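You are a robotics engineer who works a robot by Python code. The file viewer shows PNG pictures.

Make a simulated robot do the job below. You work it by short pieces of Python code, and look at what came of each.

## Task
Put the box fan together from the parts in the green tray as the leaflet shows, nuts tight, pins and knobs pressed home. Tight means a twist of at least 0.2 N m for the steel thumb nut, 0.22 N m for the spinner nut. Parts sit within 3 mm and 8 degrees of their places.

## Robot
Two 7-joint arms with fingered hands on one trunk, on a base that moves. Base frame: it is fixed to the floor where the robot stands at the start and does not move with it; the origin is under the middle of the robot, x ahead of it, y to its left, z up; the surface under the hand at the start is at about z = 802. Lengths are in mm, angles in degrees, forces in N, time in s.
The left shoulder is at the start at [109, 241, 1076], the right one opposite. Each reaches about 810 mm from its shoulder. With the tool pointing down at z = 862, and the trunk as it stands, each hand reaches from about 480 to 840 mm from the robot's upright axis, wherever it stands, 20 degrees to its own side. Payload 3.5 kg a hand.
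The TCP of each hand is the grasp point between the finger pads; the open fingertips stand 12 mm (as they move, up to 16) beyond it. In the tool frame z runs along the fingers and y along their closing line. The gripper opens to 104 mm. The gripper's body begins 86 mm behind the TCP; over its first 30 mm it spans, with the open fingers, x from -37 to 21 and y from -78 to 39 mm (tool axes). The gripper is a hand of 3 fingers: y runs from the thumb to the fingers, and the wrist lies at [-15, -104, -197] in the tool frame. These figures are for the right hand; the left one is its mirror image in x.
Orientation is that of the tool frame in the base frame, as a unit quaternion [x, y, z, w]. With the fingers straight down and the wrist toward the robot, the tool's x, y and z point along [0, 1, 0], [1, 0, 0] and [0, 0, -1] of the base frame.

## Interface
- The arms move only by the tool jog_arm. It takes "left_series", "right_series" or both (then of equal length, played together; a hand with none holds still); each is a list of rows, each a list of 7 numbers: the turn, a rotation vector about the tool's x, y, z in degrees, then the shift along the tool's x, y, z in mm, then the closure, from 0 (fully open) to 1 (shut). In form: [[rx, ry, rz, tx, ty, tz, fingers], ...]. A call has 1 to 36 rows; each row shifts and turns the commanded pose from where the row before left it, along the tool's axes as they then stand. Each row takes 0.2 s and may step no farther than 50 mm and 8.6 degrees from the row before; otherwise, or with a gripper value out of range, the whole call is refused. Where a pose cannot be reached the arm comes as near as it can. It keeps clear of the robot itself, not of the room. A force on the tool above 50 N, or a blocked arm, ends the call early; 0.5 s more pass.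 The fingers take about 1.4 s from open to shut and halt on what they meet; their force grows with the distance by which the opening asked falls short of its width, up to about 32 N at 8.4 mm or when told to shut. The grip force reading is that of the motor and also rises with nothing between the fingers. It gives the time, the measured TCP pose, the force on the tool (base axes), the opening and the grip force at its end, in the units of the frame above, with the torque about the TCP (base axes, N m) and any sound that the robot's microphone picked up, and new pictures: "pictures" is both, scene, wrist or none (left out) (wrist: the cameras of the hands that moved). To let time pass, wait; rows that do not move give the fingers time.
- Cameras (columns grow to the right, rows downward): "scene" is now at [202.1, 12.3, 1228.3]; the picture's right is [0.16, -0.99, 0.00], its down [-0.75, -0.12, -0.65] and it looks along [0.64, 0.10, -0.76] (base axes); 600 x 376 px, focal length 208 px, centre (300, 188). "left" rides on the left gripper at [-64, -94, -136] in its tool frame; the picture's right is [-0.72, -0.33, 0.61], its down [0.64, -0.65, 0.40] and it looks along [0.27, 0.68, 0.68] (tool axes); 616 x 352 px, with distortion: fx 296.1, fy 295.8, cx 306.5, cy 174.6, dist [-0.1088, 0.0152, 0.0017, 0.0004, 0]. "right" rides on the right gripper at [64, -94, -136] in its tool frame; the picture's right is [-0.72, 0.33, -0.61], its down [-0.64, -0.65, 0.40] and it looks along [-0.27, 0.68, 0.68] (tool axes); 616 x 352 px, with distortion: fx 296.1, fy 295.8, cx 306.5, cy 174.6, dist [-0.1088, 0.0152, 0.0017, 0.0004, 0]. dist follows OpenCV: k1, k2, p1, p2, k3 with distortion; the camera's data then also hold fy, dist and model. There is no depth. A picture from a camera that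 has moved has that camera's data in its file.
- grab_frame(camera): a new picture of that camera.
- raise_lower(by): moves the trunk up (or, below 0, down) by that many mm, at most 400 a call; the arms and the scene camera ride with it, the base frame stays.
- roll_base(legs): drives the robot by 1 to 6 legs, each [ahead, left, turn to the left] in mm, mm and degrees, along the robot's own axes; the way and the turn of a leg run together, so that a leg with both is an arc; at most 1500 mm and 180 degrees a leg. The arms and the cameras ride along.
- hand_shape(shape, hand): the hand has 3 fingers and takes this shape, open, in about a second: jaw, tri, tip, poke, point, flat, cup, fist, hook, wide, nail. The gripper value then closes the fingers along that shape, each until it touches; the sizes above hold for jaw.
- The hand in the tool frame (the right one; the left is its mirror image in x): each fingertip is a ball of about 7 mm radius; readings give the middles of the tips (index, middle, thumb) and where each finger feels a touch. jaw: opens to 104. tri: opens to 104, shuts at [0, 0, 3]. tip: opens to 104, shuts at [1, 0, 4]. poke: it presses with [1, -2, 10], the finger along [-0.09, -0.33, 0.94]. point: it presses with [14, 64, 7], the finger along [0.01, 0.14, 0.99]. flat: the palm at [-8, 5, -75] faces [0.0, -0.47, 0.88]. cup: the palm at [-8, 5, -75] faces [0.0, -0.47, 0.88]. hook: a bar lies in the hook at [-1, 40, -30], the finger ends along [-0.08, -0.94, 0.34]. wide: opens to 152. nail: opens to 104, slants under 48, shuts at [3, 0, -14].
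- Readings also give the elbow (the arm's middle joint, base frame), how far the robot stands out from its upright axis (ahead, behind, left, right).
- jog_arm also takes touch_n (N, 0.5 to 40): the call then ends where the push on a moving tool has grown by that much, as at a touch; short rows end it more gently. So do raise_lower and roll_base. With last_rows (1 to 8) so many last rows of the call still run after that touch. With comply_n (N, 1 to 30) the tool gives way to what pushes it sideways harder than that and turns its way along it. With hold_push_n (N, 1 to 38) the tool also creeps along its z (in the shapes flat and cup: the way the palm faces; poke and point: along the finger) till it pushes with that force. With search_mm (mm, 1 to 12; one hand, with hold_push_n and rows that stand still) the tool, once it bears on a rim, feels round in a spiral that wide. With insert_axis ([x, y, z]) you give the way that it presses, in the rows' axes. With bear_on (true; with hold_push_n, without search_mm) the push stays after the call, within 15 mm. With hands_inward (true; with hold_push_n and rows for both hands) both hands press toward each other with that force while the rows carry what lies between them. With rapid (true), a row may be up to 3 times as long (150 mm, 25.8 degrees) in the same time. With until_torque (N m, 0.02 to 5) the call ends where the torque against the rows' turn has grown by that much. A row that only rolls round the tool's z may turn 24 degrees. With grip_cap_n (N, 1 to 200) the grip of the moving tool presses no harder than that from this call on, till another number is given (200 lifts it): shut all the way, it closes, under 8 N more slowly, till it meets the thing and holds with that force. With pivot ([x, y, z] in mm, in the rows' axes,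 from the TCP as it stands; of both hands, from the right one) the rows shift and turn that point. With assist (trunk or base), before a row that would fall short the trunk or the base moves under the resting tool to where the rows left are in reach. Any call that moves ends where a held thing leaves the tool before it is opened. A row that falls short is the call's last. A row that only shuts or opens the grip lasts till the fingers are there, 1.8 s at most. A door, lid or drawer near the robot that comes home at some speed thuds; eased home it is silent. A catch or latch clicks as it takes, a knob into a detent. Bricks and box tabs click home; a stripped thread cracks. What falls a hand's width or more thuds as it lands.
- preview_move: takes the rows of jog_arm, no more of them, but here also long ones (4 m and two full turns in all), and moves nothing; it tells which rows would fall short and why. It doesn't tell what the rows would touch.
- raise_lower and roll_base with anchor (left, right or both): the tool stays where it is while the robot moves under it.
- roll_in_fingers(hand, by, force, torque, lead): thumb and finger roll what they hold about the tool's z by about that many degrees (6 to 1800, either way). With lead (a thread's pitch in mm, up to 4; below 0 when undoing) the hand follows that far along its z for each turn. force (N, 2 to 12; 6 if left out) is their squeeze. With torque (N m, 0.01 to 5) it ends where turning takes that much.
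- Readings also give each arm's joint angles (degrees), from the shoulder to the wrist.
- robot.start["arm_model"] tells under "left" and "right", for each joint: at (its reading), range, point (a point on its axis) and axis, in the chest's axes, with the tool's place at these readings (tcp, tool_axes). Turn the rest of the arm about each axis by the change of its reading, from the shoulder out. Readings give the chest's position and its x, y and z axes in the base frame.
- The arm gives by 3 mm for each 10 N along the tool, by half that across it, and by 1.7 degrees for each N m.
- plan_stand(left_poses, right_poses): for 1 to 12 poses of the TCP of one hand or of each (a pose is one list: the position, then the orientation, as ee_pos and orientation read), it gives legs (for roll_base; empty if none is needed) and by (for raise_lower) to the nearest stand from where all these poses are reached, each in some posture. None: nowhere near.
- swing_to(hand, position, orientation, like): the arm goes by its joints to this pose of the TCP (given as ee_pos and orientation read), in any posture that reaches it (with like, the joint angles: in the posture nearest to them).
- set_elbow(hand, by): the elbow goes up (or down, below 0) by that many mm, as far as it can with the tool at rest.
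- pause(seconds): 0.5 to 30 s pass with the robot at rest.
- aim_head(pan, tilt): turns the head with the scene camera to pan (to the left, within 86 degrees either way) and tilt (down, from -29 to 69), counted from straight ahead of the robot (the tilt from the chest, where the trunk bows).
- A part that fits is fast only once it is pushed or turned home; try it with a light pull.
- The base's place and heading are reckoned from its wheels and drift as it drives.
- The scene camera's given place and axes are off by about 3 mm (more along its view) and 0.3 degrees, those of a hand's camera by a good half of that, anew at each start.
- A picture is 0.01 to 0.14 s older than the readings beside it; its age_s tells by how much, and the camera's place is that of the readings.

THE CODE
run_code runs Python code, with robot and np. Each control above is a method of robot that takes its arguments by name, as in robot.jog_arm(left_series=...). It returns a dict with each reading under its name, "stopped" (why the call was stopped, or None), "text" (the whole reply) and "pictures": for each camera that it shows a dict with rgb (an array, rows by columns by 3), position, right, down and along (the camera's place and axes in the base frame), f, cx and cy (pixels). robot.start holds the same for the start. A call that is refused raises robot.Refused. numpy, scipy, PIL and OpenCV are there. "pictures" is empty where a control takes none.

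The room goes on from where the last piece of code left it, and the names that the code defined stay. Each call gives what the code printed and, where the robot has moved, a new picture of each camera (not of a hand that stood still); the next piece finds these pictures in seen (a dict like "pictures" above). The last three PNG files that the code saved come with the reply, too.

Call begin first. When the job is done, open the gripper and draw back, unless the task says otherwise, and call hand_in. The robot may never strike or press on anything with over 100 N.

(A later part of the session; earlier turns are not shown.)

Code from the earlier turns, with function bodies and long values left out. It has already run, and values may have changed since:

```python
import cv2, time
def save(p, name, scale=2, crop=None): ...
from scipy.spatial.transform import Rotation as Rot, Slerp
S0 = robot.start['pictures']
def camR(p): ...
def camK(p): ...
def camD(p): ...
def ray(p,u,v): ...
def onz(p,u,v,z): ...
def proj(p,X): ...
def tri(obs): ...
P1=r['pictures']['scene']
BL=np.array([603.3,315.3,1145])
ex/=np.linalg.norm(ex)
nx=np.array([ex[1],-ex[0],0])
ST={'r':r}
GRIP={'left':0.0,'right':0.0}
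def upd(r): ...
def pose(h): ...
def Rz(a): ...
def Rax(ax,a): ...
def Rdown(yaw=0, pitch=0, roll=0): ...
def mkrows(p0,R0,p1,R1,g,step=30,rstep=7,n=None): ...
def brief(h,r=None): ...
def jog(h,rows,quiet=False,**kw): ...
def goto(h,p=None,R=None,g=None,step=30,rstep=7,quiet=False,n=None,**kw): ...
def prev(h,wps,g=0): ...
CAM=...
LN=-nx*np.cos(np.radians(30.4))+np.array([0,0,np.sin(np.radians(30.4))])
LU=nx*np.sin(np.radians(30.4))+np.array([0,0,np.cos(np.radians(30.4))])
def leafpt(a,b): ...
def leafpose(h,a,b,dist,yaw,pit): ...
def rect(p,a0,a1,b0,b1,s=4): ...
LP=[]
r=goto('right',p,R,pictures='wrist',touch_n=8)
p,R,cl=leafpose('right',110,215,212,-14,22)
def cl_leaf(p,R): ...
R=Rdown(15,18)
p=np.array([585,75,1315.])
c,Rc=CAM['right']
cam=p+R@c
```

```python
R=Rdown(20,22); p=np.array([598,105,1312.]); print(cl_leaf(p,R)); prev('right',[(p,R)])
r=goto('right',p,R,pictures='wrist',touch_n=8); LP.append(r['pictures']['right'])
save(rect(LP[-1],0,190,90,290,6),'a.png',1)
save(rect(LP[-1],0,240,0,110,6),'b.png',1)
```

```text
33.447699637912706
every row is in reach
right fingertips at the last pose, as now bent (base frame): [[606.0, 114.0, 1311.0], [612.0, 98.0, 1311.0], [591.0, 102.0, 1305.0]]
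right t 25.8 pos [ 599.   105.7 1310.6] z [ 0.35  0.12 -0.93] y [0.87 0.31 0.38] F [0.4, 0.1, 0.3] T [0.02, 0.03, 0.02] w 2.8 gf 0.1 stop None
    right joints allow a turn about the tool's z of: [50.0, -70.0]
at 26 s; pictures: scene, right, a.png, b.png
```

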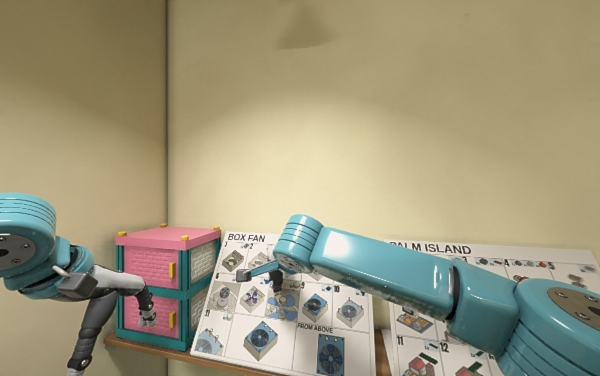

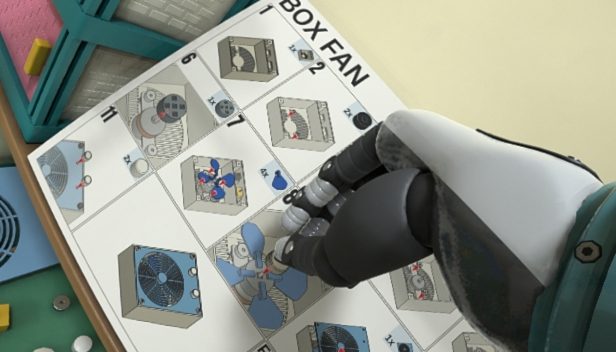

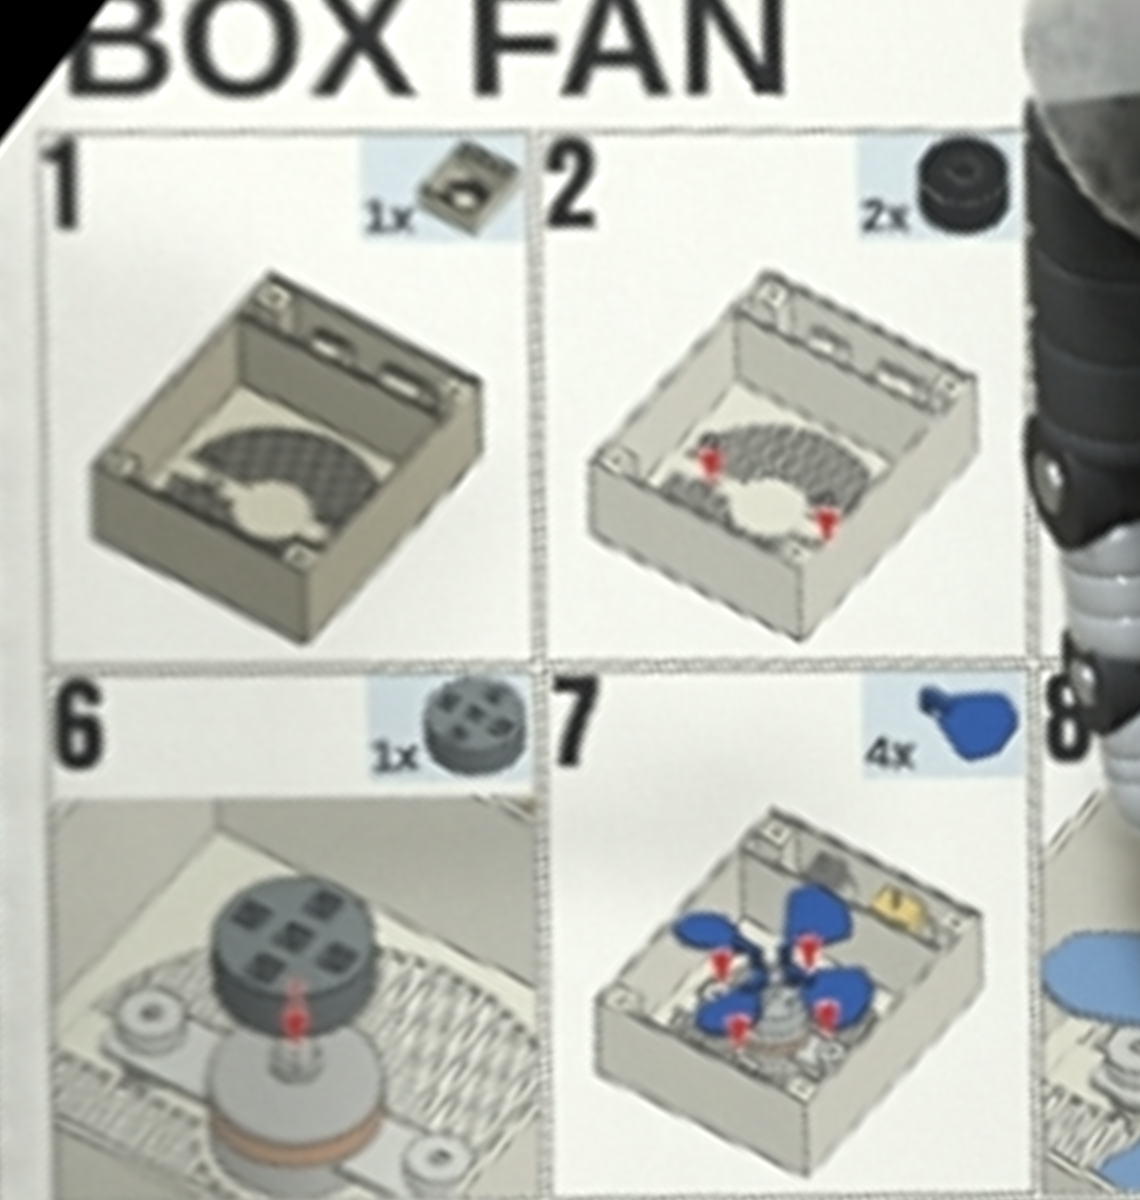

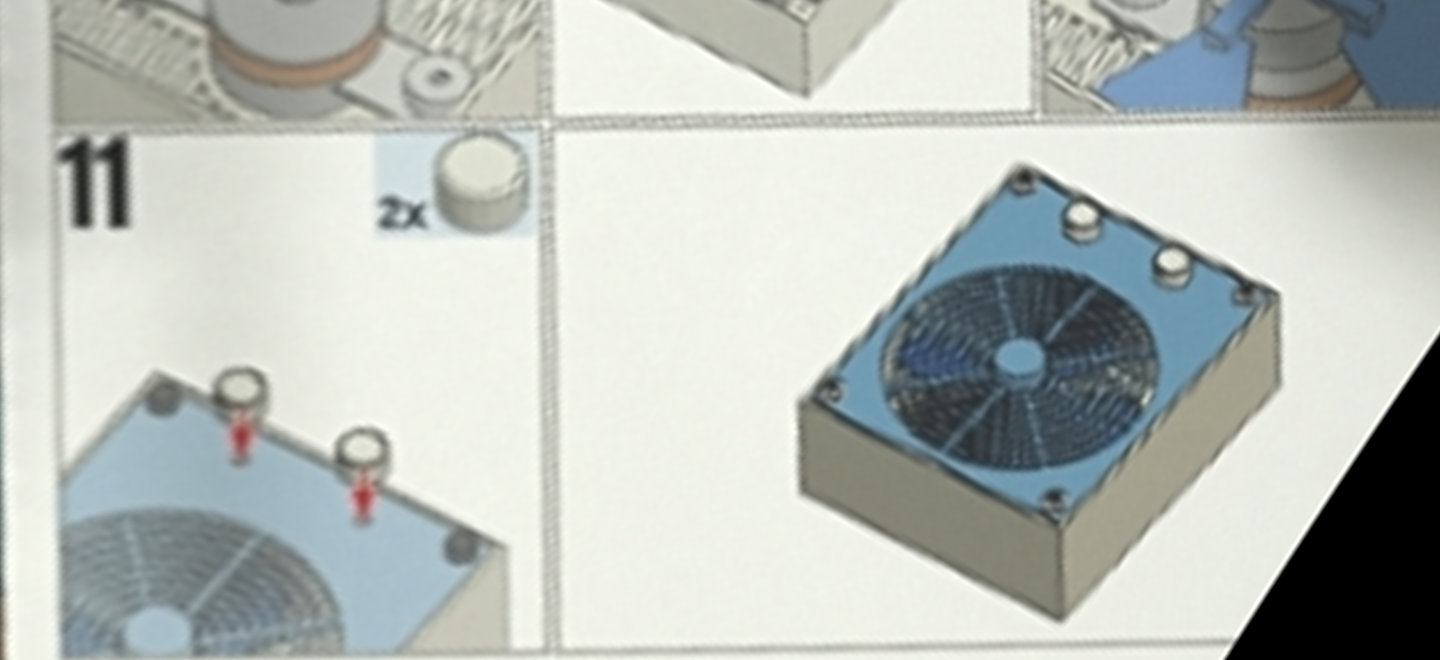

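```python
goto('right',[470,-20,1350],Rdown(0,10))
goto('right',[400,-150,1300],Rdown(0,0))
r=upd(robot.aim_head(pan=-22,tilt=5)); PH=r['pictures']['scene']; RH=r; print(r['right_joint angles'],r['right_elbow'])
save(PH,'a.png',2.5)
r=upd(robot.aim_head(pan=9,tilt=52)); S1=r['pictures']['scene']; print(S1['position'])
```

```text
right t 27.8 pos [ 468.4  -23.  1349.1] z [ 0.17  0.   -0.99] y [0.99 0.01 0.17] F [-0.4, -0.4, -0.4] T [-0.04, 0.01, -0.01] w 2.8 gf 0.1 stop None
    right joints allow a turn about the tool's z of: [100.0, -140.0]
right t 29.4 pos [ 399.4 -148.7 1300.5] z [-0. -0. -1.] y [ 1.   -0.01  0.  ] F [-0.1, 0.8, 0.3] T [0.02, 0.02, -0.04] w 2.8 gf 0.1 stop None
    right joints allow a turn about the tool's z of: [130.0, -200.0]
[115.9, 42.7, -74.0, 123.2, 84.3, -101.2, 78.6] [260.7, -423.7, 1409.8]
[ 111.7   11.7 1459.8]
at 32 s; pictures: scene, right, a.png
```

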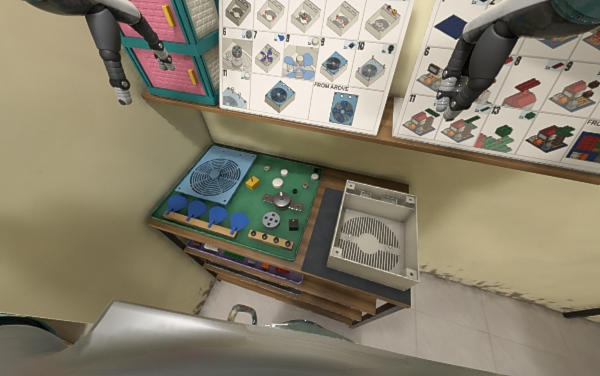

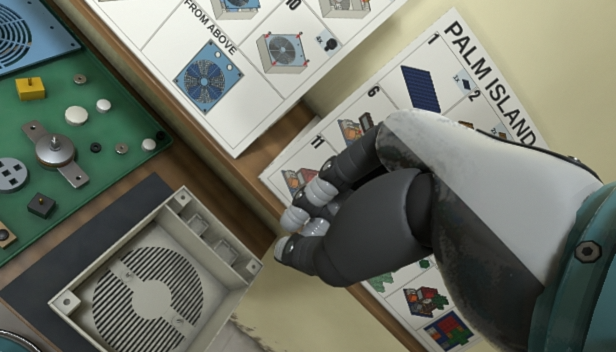

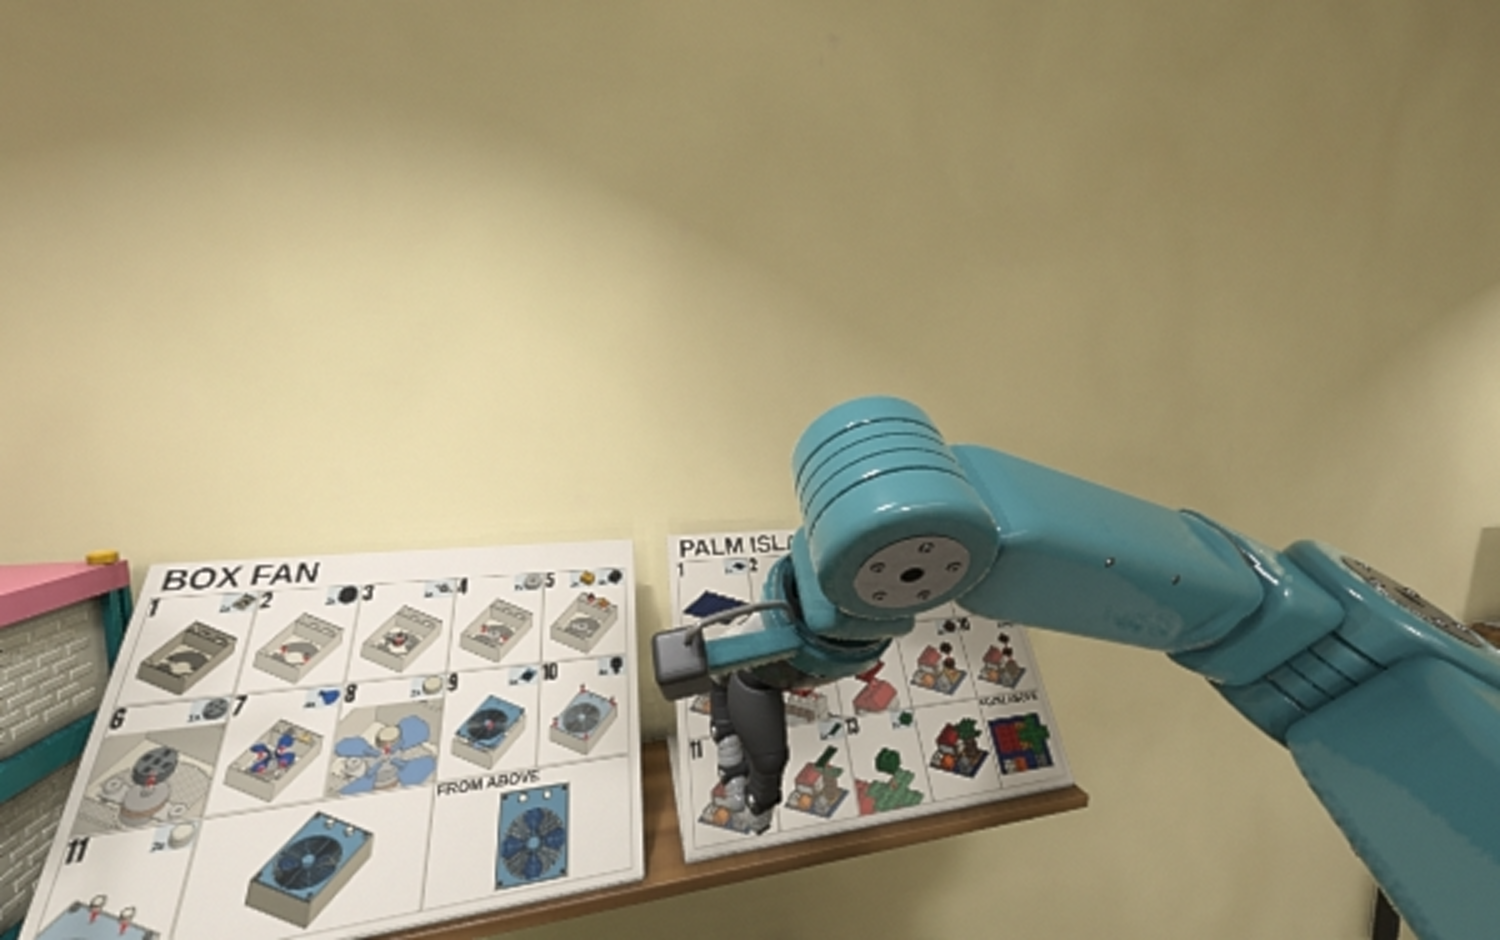

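```python
AM=robot.start['arm_model']
from scipy.optimize import least_squares
def rodr(a,t):
    K=np.array([[0,-a[2],a[1]],[a[2],0,-a[0]],[-a[1],a[0],0]]); return np.eye(3)+np.sin(t)*K+(1-np.cos(t))*K@K
def chest(r=None):
    r=r or ST['r']; return np.array(r['chest position'],float), np.array(r['chest axes'],float).T
def fk(h,q,ch=None):
    m=AM[h]; R=np.eye(3); t=np.zeros(3); pts=[];axs=[]
    for i in range(7):
        a=np.array(m['axis'][i]); a=a/np.linalg.norm(a); p=np.array(m['point'][i])
        pts.append(R@p+t); axs.append(R@a)
        Ri=rodr(a,np.radians(q[i]-m['at'][i])); t=t+R@(p-Ri@p); R=R@Ri
    cp,cR=ch or chest()
    return cR@(R@np.array(m['tcp'])+t)+cp, cR@R@np.array(m['tool_axes']).T, np.array(pts)@cR.T+cp, np.array(axs)@cR.T
for h in('left','right'):
    p,R,pts,ax=fk(h,ST['r'][h+'_joint angles']); print(p,pose(h)[0],pts[3],ST['r'][h+'_elbow'],pts[5],ax[5])
p,R,pts,ax=fk('right',RH['right_joint angles'],chest(RH)); W=pts[5]
print(proj(PH,W)*2.5, np.linalg.norm(W-PH['position']), (W-PH['position'])@np.array(PH['along']))
o,d=ray(PH,911/2.5,576/2.5); 
print(tri([(PH,911/2.5,576/2.5),(dict(PH,position=W,along=ax[5],right=[1,0,0],down=[0,1,0]),300,188)]))
# shelf front edge: top & bottom lines
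def plane_of_line(p,a,b):
    o,d1=ray(p,*a);o,d2=ray(p,*b);n=np.cross(d1,d2);return n/np.linalg.norm(n),o
save(S1,'a.png',3,crop=(100,60,600,320)); save(P1,'b.png',3,crop=(50,230,600,376))
```

```text
[ 423.69  316.25 1295.82] [ 424.8  317.1 1295.3] [ 211.67  489.47 1287.65] [212.0, 491.5, 1289.2] [ 318.09  331.32 1492.55] [-0.54 -0.73 -0.41]
[ 400.69 -148.7  1300.59] [ 399.8 -148.3 1300.6] [ 259.94 -425.16 1408.71] [260.7, -423.7, 1409.8] [ 296.31 -162.39 1497.99] [ 0.78 -0.2   0.59]
[[881.7  508.29]] 218.4660415484339 211.2212158719894
(array([ 269.52, -155.7 , 1477.91]), [0.2, 0.2])
at 32 s; pictures: a.png, b.png
```

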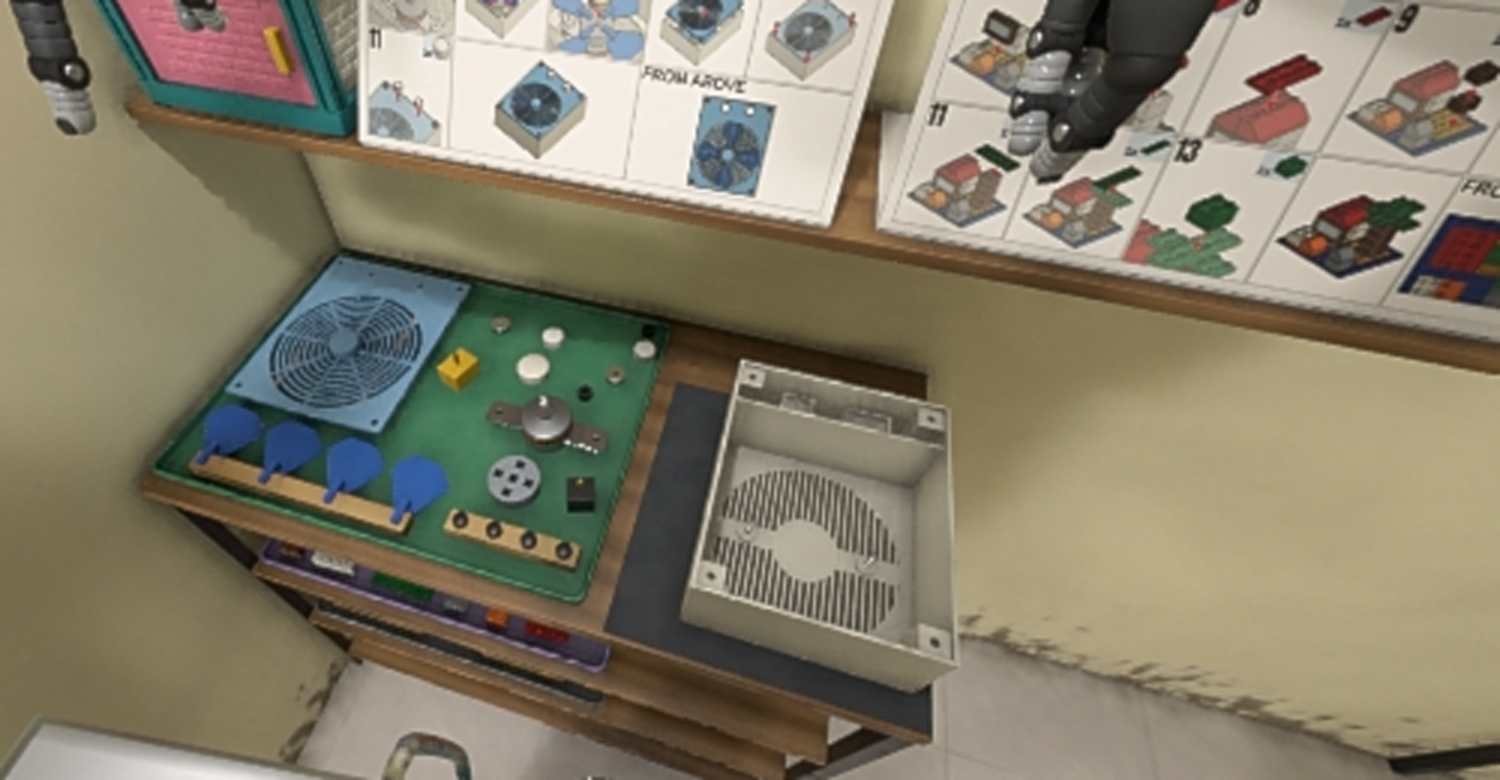

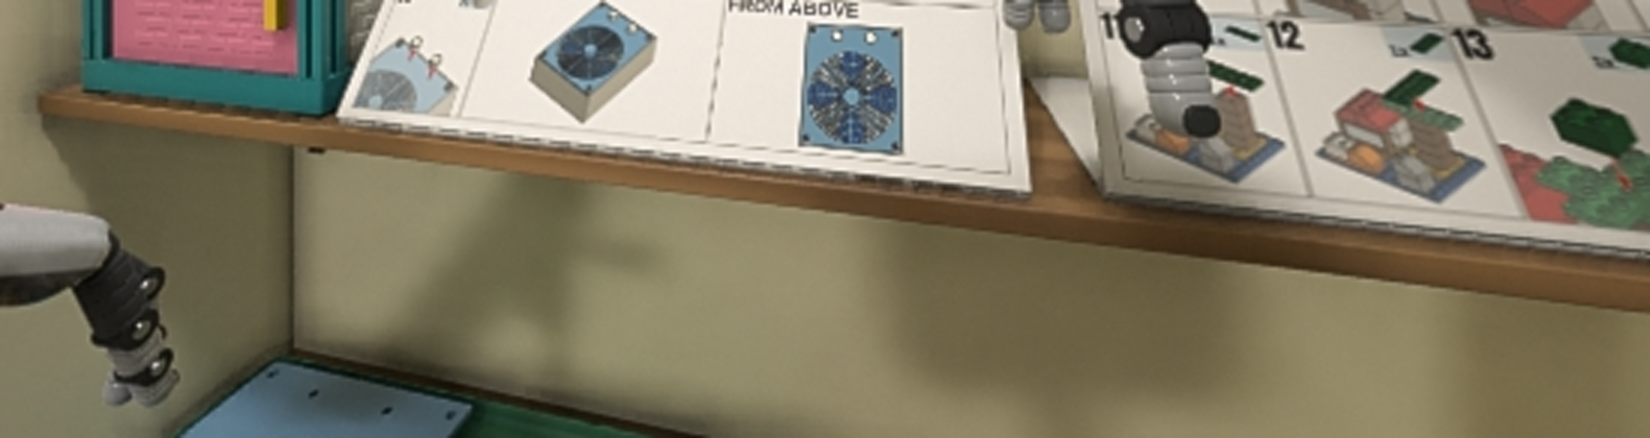

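```python
def ne(X): X=np.array(X); return np.array([X@nx,X@ex,X[2]])
def xyz(n,e,z): return nx*n+ex*e+np.array([0,0,z])
n1,o1=plane_of_line(S1,(145,99.3),(600,184))
for uv in((65,268.3),(393.3,306.7),(600,332.7)):
    o,d=ray(P1,*uv); X=o+d*((o1-o)@n1)/(d@n1); print('shelf low edge',X,ne(X))
def a3(u,v): return 100+(u+.5)/3-.5,60+(v+.5)/3-.5
def s3(u,v): return (u+.5)/3-.5,(v+.5)/3-.5
F={'hFL':((711,575),(1067,791)),'hFR':((934,642),(1486,915)),'hBL':((752,377),(1110,490)),'hBR':((931,419),(1389,546)),
'cFL':((692,587),(1032,808)),'cFR':((958,664),(1545,964)),'cBL':((741,360),(1092,464)),'cBR':((952,406),(1418,528)),
'studLtop':((748,527),(1116,706)),'studRtop':((873,559),(1317,759)),
'ring1':((585,392),(865,523)),'ring2':((649,330),(953,448)),'nut1':((616,374),(908,501)),'nut2':((500,323),(753,440)),
'knob1':((644,348),(948,470)),'knob2':((553,335),(823,454)),'spin':((533,366),(793,491)),'hub':((514,478),(752,639)),
'mholeL':((497,413),(741,549)),'mholeR':((596,440),(878,584)),'mshaft':((543,399),(800,517)),'black':((580,481),(851,640)),'yellow':((458,355),(683,470)),
'pin1':((460,519),(665,698)),'pin4':((563,550),(823,746)),'gknob':((343,340),(533,459)),'gFL':((236,385),(375,513)),'gFR':((374,422),(558,562)),'gBL':((342,263),(550,369)),'gBR':((460,288),(702,399)),
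'bl1':((201,461),(290,614)),'bl4':((396,519),(564,700))}
Q={}
for k,(a,b) in F.items():
    X,e=tri([(S1,*a3(*a)),(S0['scene'],*s3(*b))]); Q[k]=X; print(k,X,ne(X),e)
```

```text
shelf low edge [ 656.41  605.33 1114.99] [ 557.89  697.17 1114.99]
shelf low edge [ 545.8  -107.26 1122.59] [ 555.72  -23.94 1122.59]
shelf low edge [ 517.8  -356.94 1117.21] [ 565.6  -274.99 1117.21]
hFL [338.96 -54.55 901.83] [343.31  -2.94 901.83] [1.2, 1.2]
hFR [ 310.13 -246.61  902.01] [ 343.7  -197.16  902.01] [0.5, 0.5]
hBL [586.91 -91.62 895.65] [594.02  -2.3  895.65] [0.7, 0.7]
hBR [ 555.29 -285.35  898.35] [ 591.89 -198.58  898.35] [0.5, 0.5]
cFL [335.1  -40.1  878.22] [337.32  10.76 878.22] [0.3, 0.3]
cFR [ 293.18 -261.95  904.75] [ 329.25 -214.87  904.75] [1.2, 1.2]
cBL [599.86 -75.85 908.72] [604.44  15.24 908.72] [0.1, 0.1]
cBR [ 574.94 -309.97  901.  ] [ 615.02 -219.96  901.  ] [0.7, 0.7]
studLtop [410.73 -93.04 869.07] [420.05 -30.2  869.07] [0.7, 0.7]
studRtop [ 408.36 -226.13  842.21] [ 437.73 -162.13  842.21] [0.5, 0.5]
ring1 [590.5  107.93 822.43] [567.55 195.52 822.43] [0.2, 0.2]
ring2 [715.86  39.38 818.02] [701.79 146.61 818.02] [0.7, 0.7]
nut1 [628.    73.43 820.09] [609.81 167.06 820.09] [0.4, 0.4]
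nut2 [698.93 250.1  815.34] [653.36 352.38 815.34] [0.0, 0.0]
knob1 [683.69  41.75 815.35] [669.63 144.12 815.35] [0.2, 0.2]
knob2 [685.63 170.45 817.73] [652.19 271.64 817.73] [0.3, 0.3]
spin [623.99 184.74 820.43] [589.1  276.49 820.43] [0.3, 0.3]
hub [447.51 166.08 831.91] [417.44 231.5  831.91] [0.8, 0.8]
mholeL [545.42 212.48 816.88] [507.25 292.11 816.88] [1.4, 1.4]
mholeR [510.99  80.65 836.68] [493.04 156.59 836.68] [0.1, 0.1]
mshaft [521.17 142.13 892.53] [493.86 218.9  892.53] [1.1, 1.1]
black [446.71  88.24 849.13] [428.36 154.43 849.13] [0.1, 0.1]
yellow [594.16 272.21 860.64] [546.46 358.49 860.64] [0.8, 0.8]
pin1 [389.83 212.49 830.2 ] [353.43 268.71 830.2 ] [0.2, 0.2]
pin4 [377.8   95.43 817.35] [359.14 151.17 817.35] [0.0, 0.0]
gknob [622.99 450.4  826.52] [548.16 538.98 826.52] [1.0, 1.0]
gFL [532.01 559.07 821.46] [441.86 632.73 821.46] [0.3, 0.3]
gFR [501.03 357.49 825.28] [441.56 428.79 825.28] [0.5, 0.5]
gBL [769.85 513.4  830.14] [683.86 623.36 830.14] [0.2, 0.2]
gBR [752.86 324.87 821.74] [695.43 434.42 821.74] [0.6, 0.6]
bl1 [412.87 532.95 831.4 ] [328.01 588.99 831.4 ] [0.6, 0.6]
bl4 [376.13 280.06 834.35] [329.73 333.45 834.35] [1.1, 1.1]
at 32 s; pictures: none, as the robot has not moved
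```

```python
def ik(h,p,R,ch,q0=None,tries=4,marg=4):
    rng=np.array(AM[h]['range']); lo,hi=rng[:,0]+marg,rng[:,1]-marg; best=None
    seeds=[np.array(q0,float)] if q0 is not None else []
    seeds+= [np.array(s,float) for s in ([50,40,-40,90,60,-70,30],[40,10,-10,70,80,-60,0],[70,50,-70,100,60,-60,60],[30,20,20,80,90,-80,-20])]
    for q in seeds[:tries]:
        q=np.clip(q,lo,hi)
        for it in range(60):
            pp,RR,pts,ax=fk(h,q,ch); e=np.r_[p-pp,200*Rot.from_matrix(R@RR.T).as_rotvec()]
            if np.linalg.norm(e)<0.5: break
            J=np.r_[np.cross(ax,pp-pts).T,200*ax.T]; free=np.ones(7,bool)
            for k in range(3):
                Jf=J*free; dq=np.degrees(Jf.T@np.linalg.solve(Jf@Jf.T+100*np.eye(6),e)); 
                bad=((q<=lo+1e-6)&(dq<0))|((q>=hi-1e-6)&(dq>0))
                if not (bad&free).any(): break
                free&=~bad
            dq*=min(1,20/max(1e-9,np.abs(dq).max())); q=np.clip(q+dq,lo,hi)
        er=np.linalg.norm(e)
        if best is None or er<best[0]: best=(er,q,pts)
        if er<0.5: break
    return best
def chest_at(bx,by,th,z):
    f=(z-1081)/227; x=90.5-68.5*f; pit=14.4-10.9*f
    return Rz(th)@np.array([x,0,z])+np.array([bx,by,0]), Rz(th)@Rax([0,1,0],pit)
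TG={'ring2':(702,147,812),'nut2':(653,352,812),'black':(428,154,825),'pin':(355,151,830),'bl1':(345,589,835),'bl4':(345,333,835),'grille':(548,539,830),
'studL':(440,-35,835),'studR':(440,-165,835),'hiR':(440,-165,960),'pockR':(585,-135,900),'pFL':(343,-3,910),'pFR':(343,-197,910),'pBR':(592,-198,910)}
Y0=-8.65
def reach(h,bx,by,th,z):
    print(h,bx,by,th,z)
    ch=chest_at(bx,by,th,z); out=[]
    for k,t in TG.items():
        out.append(k+':'+''.join('#' if ik(h,xyz(*t),Rdown(Y0+y),ch,tries=2)[0]<1 else '.' for y in (-90,-60,-30,0,30,60,90)))
    print('  ',' '.join(out))
t0=time.time()
for h,bx,by,th,z in [('left',0,0,0,1081),('left',0,0,0,1200),('left',-30,-150,-8.6,1081),('left',-30,-150,-8.6,1200),('left',-30,-250,-8.6,1150),('right',0,0,0,1081),('right',0,0,0,1200),('right',20,150,-8.6,1150)]:
    reach(h,bx,by,th,z)
print(time.time()-t0)
```

```text
left 0 0 0 1081
   ring2:..###.. nut2:.###### black:######. pin:#...... bl1:####### bl4:##..... grille:.###### studL:#####.. studR:###.... hiR:###.... pockR:.##.... pFL:######. pFR:##..... pBR:.......
left 0 0 0 1200
   ring2:....... nut2:...###. black:####### pin:######. bl1:####### bl4:####### grille:..##### studL:#####.. studR:###.... hiR:###.... pockR:....... pFL:######. pFR:##..... pBR:.......
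left -30 -150 -8.6 1081
   ring2:..####. nut2:..##### black:###..## pin:##..... bl1:...#### bl4:#####.# grille:...#### studL:####### studR:######. hiR:####### pockR:######. pFL:#...... pFR:#####.. pBR:#####..
left -30 -150 -8.6 1200
   ring2:...##.. nut2:....##. black:####### pin:####### bl1:...#### bl4:####### grille:.....#. studL:######. studR:#####.# hiR:####### pockR:######. pFL:##..... pFR:#####.. pBR:#####..
left -30 -250 -8.6 1150
   ring2:..####. nut2:....##. black:####### pin:####..# bl1:.....## bl4:####### grille:....... studL:######. studR:######. hiR:####### pockR:####### pFL:#...... pFR:#...#.. pBR:#######
right 0 0 0 1081
   ring2:...##.. nut2:....... black:..##### pin:...#### bl1:....... bl4:....... grille:....... studL:..##.## studR:.#...## hiR:##...## pockR:####### pFL:.##.... pFR:....... pBR:#######
right 0 0 0 1200
   ring2:....... nut2:....... black:...#### pin:...#### bl1:....... bl4:....... grille:....... studL:.###### studR:.###### hiR:.##..## pockR:####### pFL:..##..# pFR:......# pBR:#######
right 20 150 -8.6 1150
   ring2:...##.. nut2:....... black:.###### pin:..##### bl1:....... bl4:....### grille:....... studL:.###### studR:####### hiR:####### pockR:####### pFL:......# pFR:.....## pBR:#######
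41.34714984893799
at 32 s; pictures: none, as the robot has not moved
```

```python
r=upd(robot.aim_head(pan=-85,tilt=45)); save(r['pictures']['scene'],'a.png',1.5); pr=r['pictures']['scene']
r=upd(robot.aim_head(pan=85,tilt=45)); pl=r['pictures']['scene']
```

```text
at 37 s; pictures: scene, a.png
```

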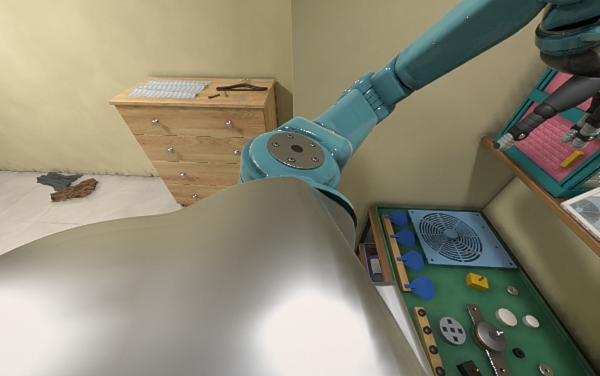

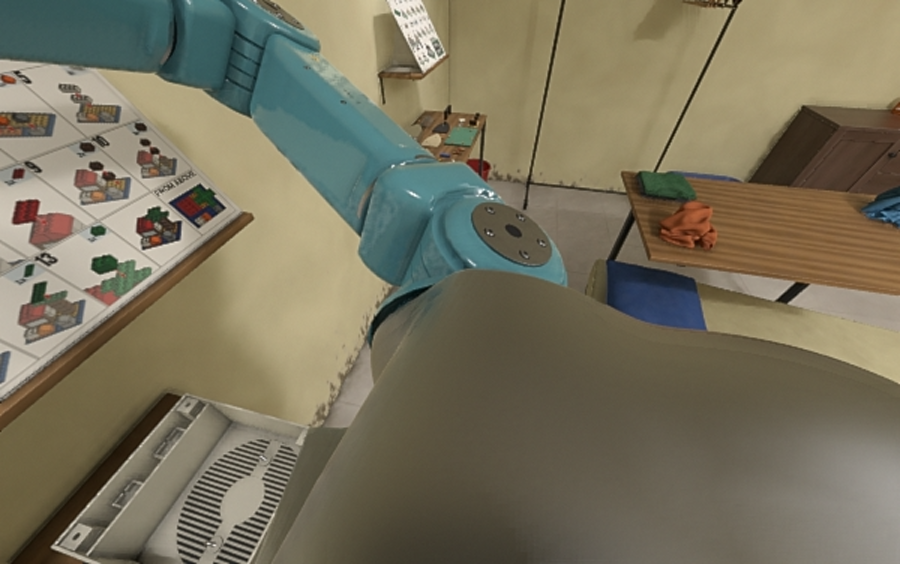

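```python
print(onz(pr,400,200,450),onz(pr,470,220,450),onz(pr,433,172,740),onz(pr,600,196,740))
r=upd(robot.aim_head(pan=0,tilt=45))
r=upd(robot.roll_base(legs=[[-50,-125,-8.7]],touch_n=10)); print(r['text'])
```

```text
[ -529.06 -1045.19   450.  ] [-908.42 -917.28  450.  ] [-593.61 -993.83  740.  ] [-1326.06  -882.19   740.  ]
time_s: 42.7
left_ee_pos: [407.1, 126.2, 1295.2]
left_orientation: [0.759, 0.651, 0.002, 0.002]
left_contact_force: [-0.6, 0.6, 0.6]
left_wrist_torque: [0.02, 0.03, -0.01]
left_grip_width: 103.7
left_grip_force: 0.0
left_shape: jaw
left_fingertips: [[-6.5, 57.3, 3.8], [11.1, 59.3, 3.6], [-0.2, -59.7, 1.5]]
left_joint angles: [77.7, 58.3, -28.7, 118.9, 73.1, -112.4, 43.1]
left_elbow: [221.7, 326.8, 1288.0]
right_ee_pos: [314.0, -329.8, 1300.1]
right_orientation: [0.76, 0.65, -0.001, 0.002]
right_contact_force: [-0.5, -0.2, 0.1]
right_wrist_torque: [0.01, -0.03, -0.01]
right_grip_width: 2.8
right_grip_force: 0.1
right_shape: jaw
right_fingertips: [[5.6, 9.0, 4.4], [-11.0, 8.5, 3.4], [-0.1, -9.6, 2.6]]
right_joint angles: [115.9, 42.7, -74.0, 123.2, 84.3, -101.1, 78.6]
right_elbow: [130.0, -581.8, 1408.5]
trunk travel left (down, up): [-405.0, 349.0]
robot x, y, heading: [-58.7, -125.7, -8.6]
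stands out: [501.0, 240.0, 568.0, 492.0]
chest position: [-40.1, -126.1, 1310.9]
chest axes: [[0.9869, -0.1504, -0.0593], [0.1506, 0.9886, -0.0005], [0.0587, -0.0085, 0.9982]]
head pan, tilt: [0.1, 44.9]
at 43 s; pictures: scene, right, left
```

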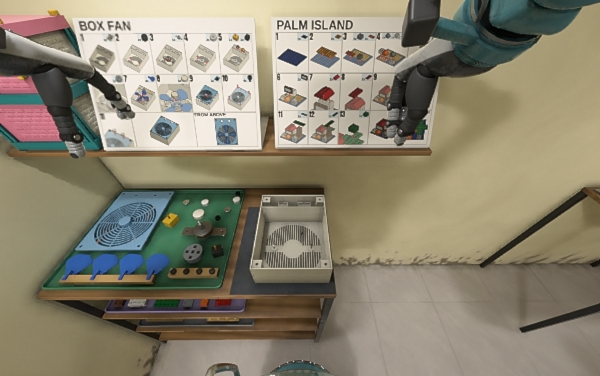

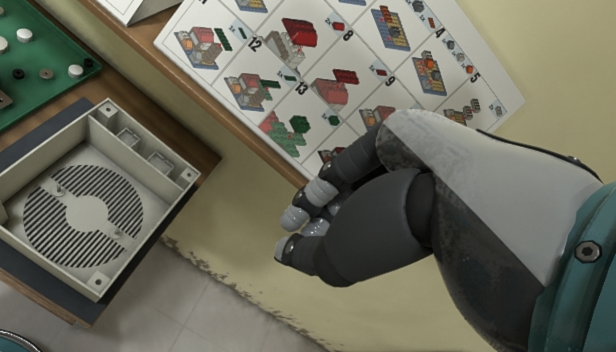

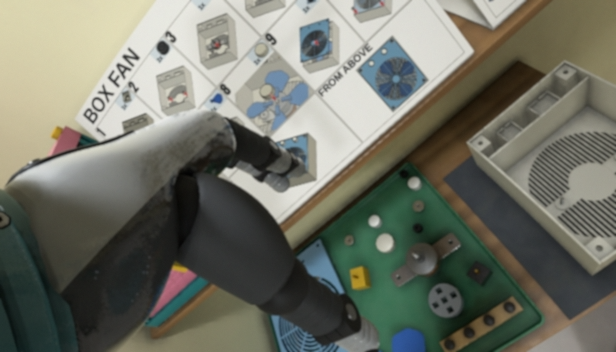

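```python
WR=np.array([nx,ex,[0,0,1]]).T
def RW(yaw=0,pitch=0,roll=0): return Rdown(Y0+yaw,pitch,roll)
def poseW(h): p,R=pose(h); return WR.T@p, WR.T@R
def brief(h,r=None):
    r=r or ST['r']; p,R=WR.T@np.array(r[h+'_ee_pos']),WR.T@Rot.from_quat(r[h+'_orientation']).as_matrix()
    print(h[0].upper(),'W',p,'yaw %.1f'%np.degrees(np.arctan2(R[1,1],R[0,1])),'z',R[:,2],'F',WR.T@np.array(r[h+'_contact_force']),'T',WR.T@np.array(r[h+'_wrist_torque']),'w',r[h+'_grip_width'],'gf',r[h+'_grip_force'],'stop',r['stopped'])
    extra=[l for l in r['text'].split('\n') if not any(l.startswith(k) for k in ('time_s','left_ee','left_ori','left_cont','left_wrist','left_grip','left_shape','left_fingertips','left_joint a','left_elbow','right_ee','right_ori','right_cont','right_wrist','right_grip','right_shape','right_fingertips','right_joint a','right_elbow','trunk travel','robot x','stands out','chest ','head pan','left joints allow','right joints allow',('right' if h=='left' else 'left')+'_mean'))]
    if extra: print('   ',' | '.join(extra))
def goW(h,p=None,yaw=None,pitch=0,roll=0,**kw):
    return goto(h,None if p is None else WR@np.array(p,float),None if yaw is None else RW(yaw,pitch,roll),**kw)
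def prevW(h,wps): return prev(h,[(WR@np.array(w[0],float),RW(*w[1:])) for w in wps])
def toW(p):
    q=dict(p)
    for k in('position','right','down','along'): q[k]=WR.T@np.array(p[k],float)
    return q
def grab(c): 
    r=robot.grab_frame(camera=c); return toW(r['pictures'][c] if 'pictures' in r else r)
def shape(h,s): r=upd(robot.hand_shape(shape=s,hand=h)); GRIP[h]=0.0; return r
def grip(h,g,n=1,**kw): return jog(h,[[0,0,0,0,0,0,g]]*n,**kw)
goW('right',[330,-400,1300],0)
goW('left',[330,-100,1340],-90)
r=upd(robot.aim_head(pan=8,tilt=10))
ims=[];HS={}
for s,gs in (('tip',(0.5,0.8)),('nail',(0.5,0.7,0.9)),('jaw',(0.7,))):
    shape('left',s)
    for g in gs:
        r=grip('left',g,quiet=True); print(s,g,r['left_grip_width'],r['left_fingertips']); p=grab('scene'); HS[s,g]=(p,poseW('left'),grab('left'))
def toolview(p,ps,s=3,x=0):
    Y,Z=np.meshgrid(np.arange(-150,80,1/s),np.arange(-250,30,1/s)); X=ps[0]+np.stack([Y*0+x,Y,Z],-1)@ps[1].T
    uv=proj(p,X.reshape(-1,3)).reshape(*Y.shape,2).astype(np.float32); im=cv2.remap(p['rgb'],uv[...,0],uv[...,1],cv2.INTER_CUBIC)
    for y in range(-150,80,25): cv2.line(im,(int((y+150)*s),0),(int((y+150)*s),im.shape[0]),(255,0,0) if y==0 else (255,255,255),1)
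    for z in range(-250,30,25): cv2.line(im,(0,int((z+250)*s)),(im.shape[1],int((z+250)*s)),(255,0,0) if z==0 else (255,255,255),1)
    return im
ims=[toolview(v[0],v[1],2) for v in HS.values()]
save(np.vstack([np.hstack(ims[:3]),np.hstack(ims[3:])]),'a.png',1)
```

```text
R W [ 328.28 -401.19 1299.9 ] yaw -0.3 z [ 0. -0. -1.] F [-0.43  0.14  0.6 ] T [-0.01 -0.01  0.01] w 2.8 gf 0.1 stop None
L W [ 329.67 -101.16 1341.7 ] yaw -90.1 z [-0.  0. -1.] F [-0.17 -0.23  0.5 ] T [-0.02 -0.    0.04] w 103.7 gf 0.0 stop None
tip 0.5 51.6 [[0.0, 32.7, 3.3], [9.3, -3.9, -46.8], [0.3, -34.6, 2.8]]
tip 0.8 18.9 [[-1.0, 17.3, 5.1], [9.3, -3.9, -46.8], [-0.1, -18.6, 3.8]]
nail 0.5 52.9 [[0.0, 33.3, -10.5], [9.2, -3.9, -47.8], [-0.6, -33.4, -12.1]]
nail 0.7 30.3 [[-1.9, 21.8, -14.0], [8.9, -4.3, -47.6], [-2.2, -23.4, -14.4]]
nail 0.9 10.4 [[-3.7, 9.9, -14.8], [8.5, -4.8, -47.8], [-3.5, -11.7, -16.4]]
jaw 0.7 31.1 [[-6.0, 22.4, 4.6], [11.1, 21.6, 4.4], [-0.4, -23.5, 2.6]]
at 61 s; pictures: scene, right, left, a.png
```

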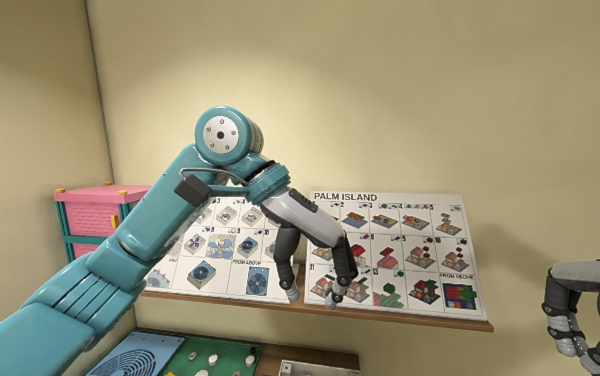

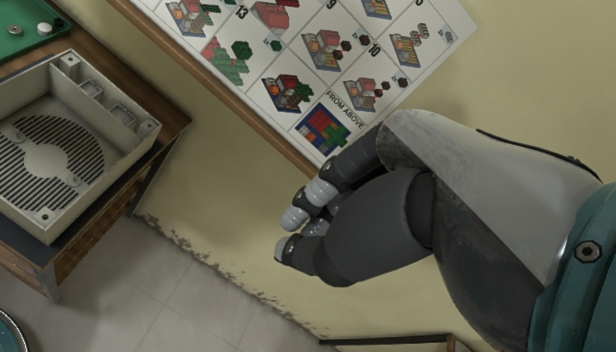

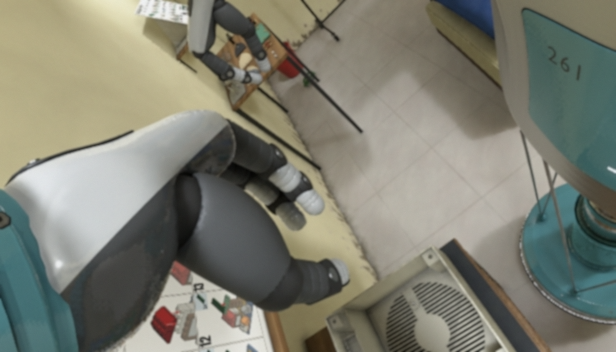

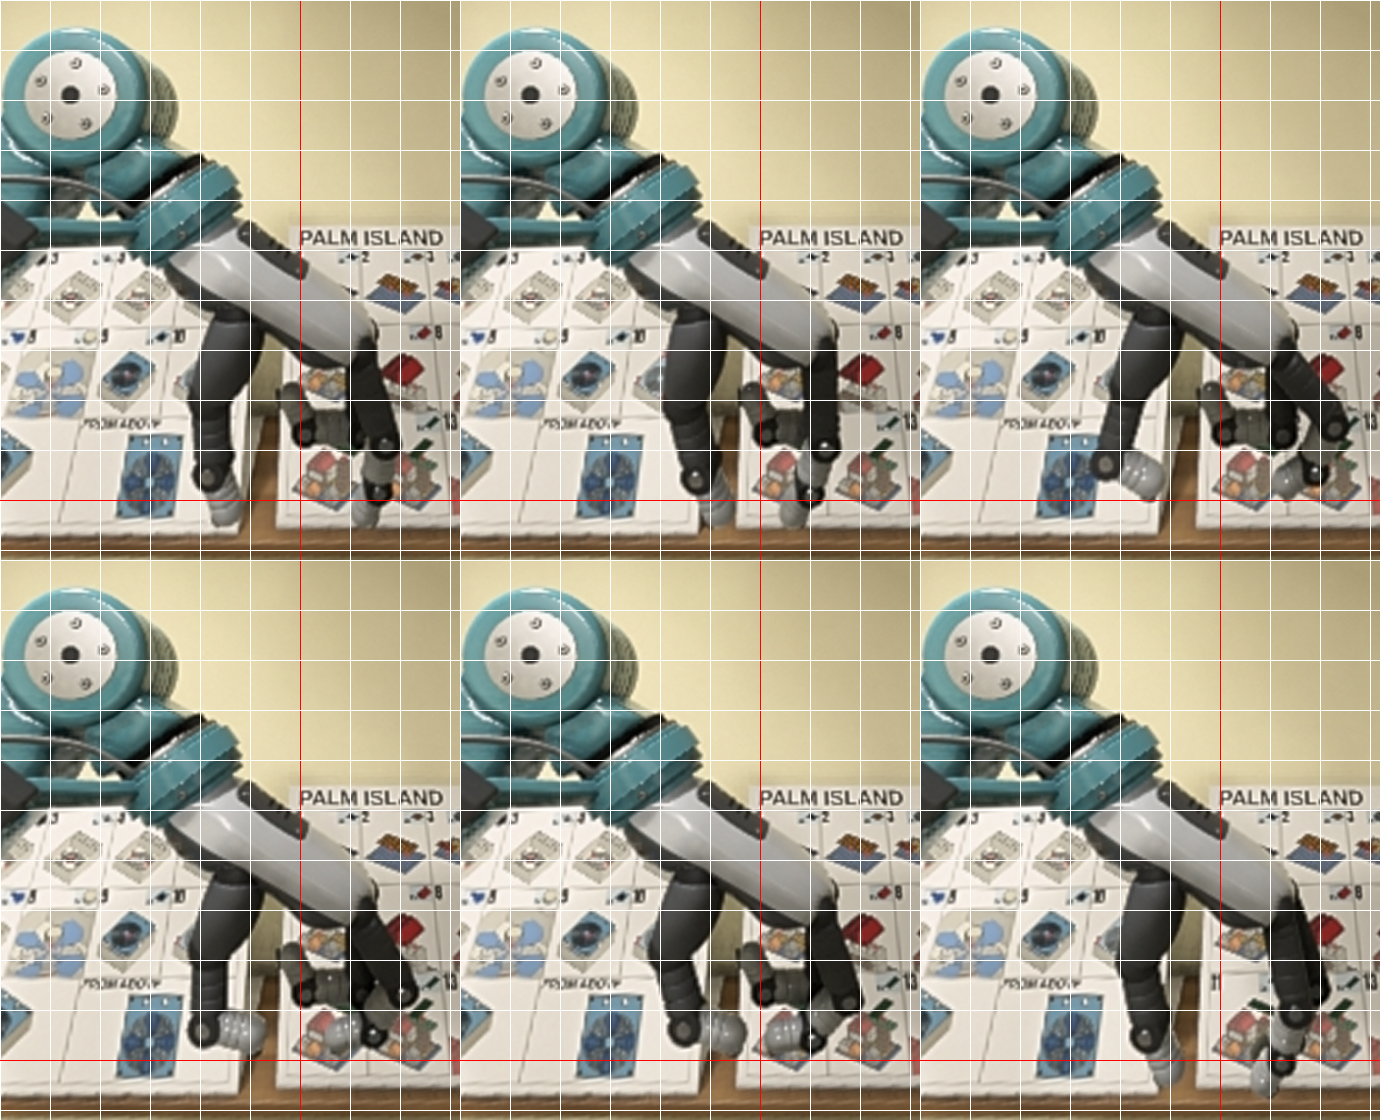

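```python
shape('left','tip'); grip('left',0.8,quiet=True)
goW('left',[350,80,1270],-30)
r=upd(robot.raise_lower(by=-190)); brief('left'); brief('right'); print(r['chest position'])
r=upd(robot.aim_head(pan=15,tilt=40))
V={}
V['s0']=grab('scene'); V['l0']=grab('left'); V['r0']=grab('right')
```

```text
L W [ 350.29   81.72 1268.1 ] yaw -30.2 z [ 0.01 -0.   -1.  ] F [ 0.2   0.03 -0.1 ] T [0.01 0.   0.  ] w 18.6 gf 0.2 stop None
L W [ 350.07   79.87 1079.6 ] yaw -29.9 z [ 0.01 -0.   -1.  ] F [-0.13  0.18 -0.7 ] T [ 0.03 -0.03  0.  ] w 18.6 gf 0.1 stop None
R W [ 327.32 -400.22 1111.  ] yaw -0.4 z [-0. -0. -1.] F [ 0.03 -0.2  -0.3 ] T [ 0.01 -0.04  0.02] w 2.8 gf 0.0 stop None
[10.9, -133.7, 1120.6]
at 70 s; pictures: scene, right, left
```

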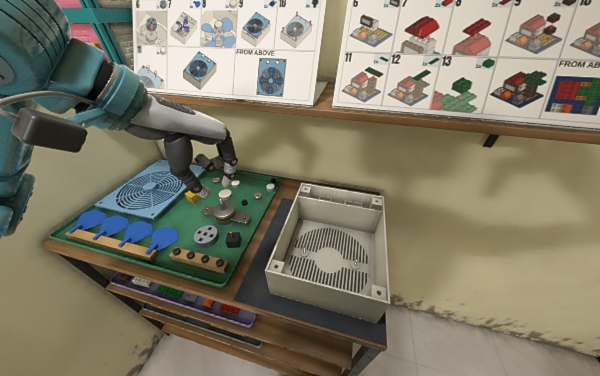

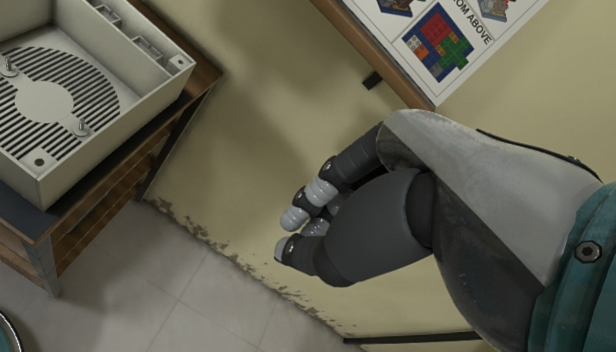

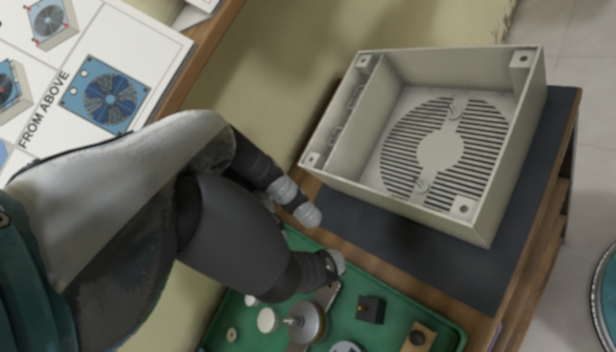

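```python
SPH=[((15,-104,-197),50),((15,-65,-150),38),((0,-10,-100),30),((0,25,-78),18),((-68,-102,-145),28),((-40,-110,-175),15),((0,35,-30),12)]
def clear(h,p,R):
    out=[]
    for c,rad in SPH:
        c=np.array(c,float)*([1,1,1] if h=='left' else [-1,1,1]); X=p+R@c
        dn=545-X[0]; dz=1118-X[2]
        ds=(np.hypot(max(dn,0),max(dz,0)) if (dn>0 or dz>0) else max(dn,dz))-rad
        out.append((ds,738-X[0]-rad,675-X[1]-rad))
    return np.min(out,0)
def pathclear(h,p1,R1):
    p0,R0=poseW(h); rv=Rot.from_matrix(R0.T@R1).as_rotvec()
    return np.min([clear(h,p0+(p1-p0)*t,R0@Rot.from_rotvec(rv*t).as_matrix()) for t in np.linspace(0,1,15)],0)
def RWl(yaw=0,pitch=0,roll=0): return Rdown(yaw,pitch,roll)
def go(h,p=None,yaw=None,pitch=0,roll=0,R=None,minc=8,check=True,**kw):
    p0,R0=poseW(h); p=p0 if p is None else np.array(p,float); R1=R if R is not None else (R0 if yaw is None else RWl(yaw,pitch,roll))
    c=pathclear(h,p,R1)
    if c.min()<minc: raise RuntimeError('clearance %s'%c)
    if check:
        a,b=pose(h); t=robot.preview_move(**{h+'_series':mkrows(a,b,WR@p,WR@R1,GRIP[h],45,8)[:36]})['text']
        if not t.startswith('every row is in reach'): raise RuntimeError(t)
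    r=goto(h,WR@p,WR@R1,**kw)
    if r['stopped'] and 'touch_n' not in kw: raise RuntimeError(r['stopped'])
    return r
def shot(name,h='left'):
    p=grab(h); p['tcp']=poseW(h); p['hand']=h; V[name]=p; return p
go('left',[450,10,990],-25); shot('l1')
go('left',[500,-90,960],-45); shot('l2')
go('left',[470,-120,960],-85); shot('l3')
go('left',[500,-10,970],0,-10); shot('l4')
for i,k in enumerate(('l1','l2','l3')): save(V[k],'abc'[i]+'.png',2)
```

```text
L W [447.18   8.66 990.6 ] yaw -25.4 z [-0.01  0.   -1.  ] F [ 0.24  0.44 -0.5 ] T [ 0.   -0.02  0.02] w 18.6 gf 0.0 stop None
L W [501.3 -88.4 961.1] yaw -44.8 z [ 0.  0. -1.] F [-0.14  0.28 -1.  ] T [-0.05 -0.01 -0.01] w 18.6 gf 0.1 stop None
L W [ 469.79 -121.32  958.9 ] yaw -85.0 z [ 0.01 -0.01 -1.  ] F [-0.52  0.12  0.7 ] T [-0.02 -0.   -0.04] w 18.6 gf 0.1 stop None
L W [501.42  -6.75 969.3 ] yaw -0.1 z [-0.18  0.   -0.98] F [ 0.56  0.29 -0.5 ] T [-0.02  0.02  0.02] w 18.6 gf 0.0 stop None
at 78 s; pictures: scene, left, a.png, b.png, c.png
```

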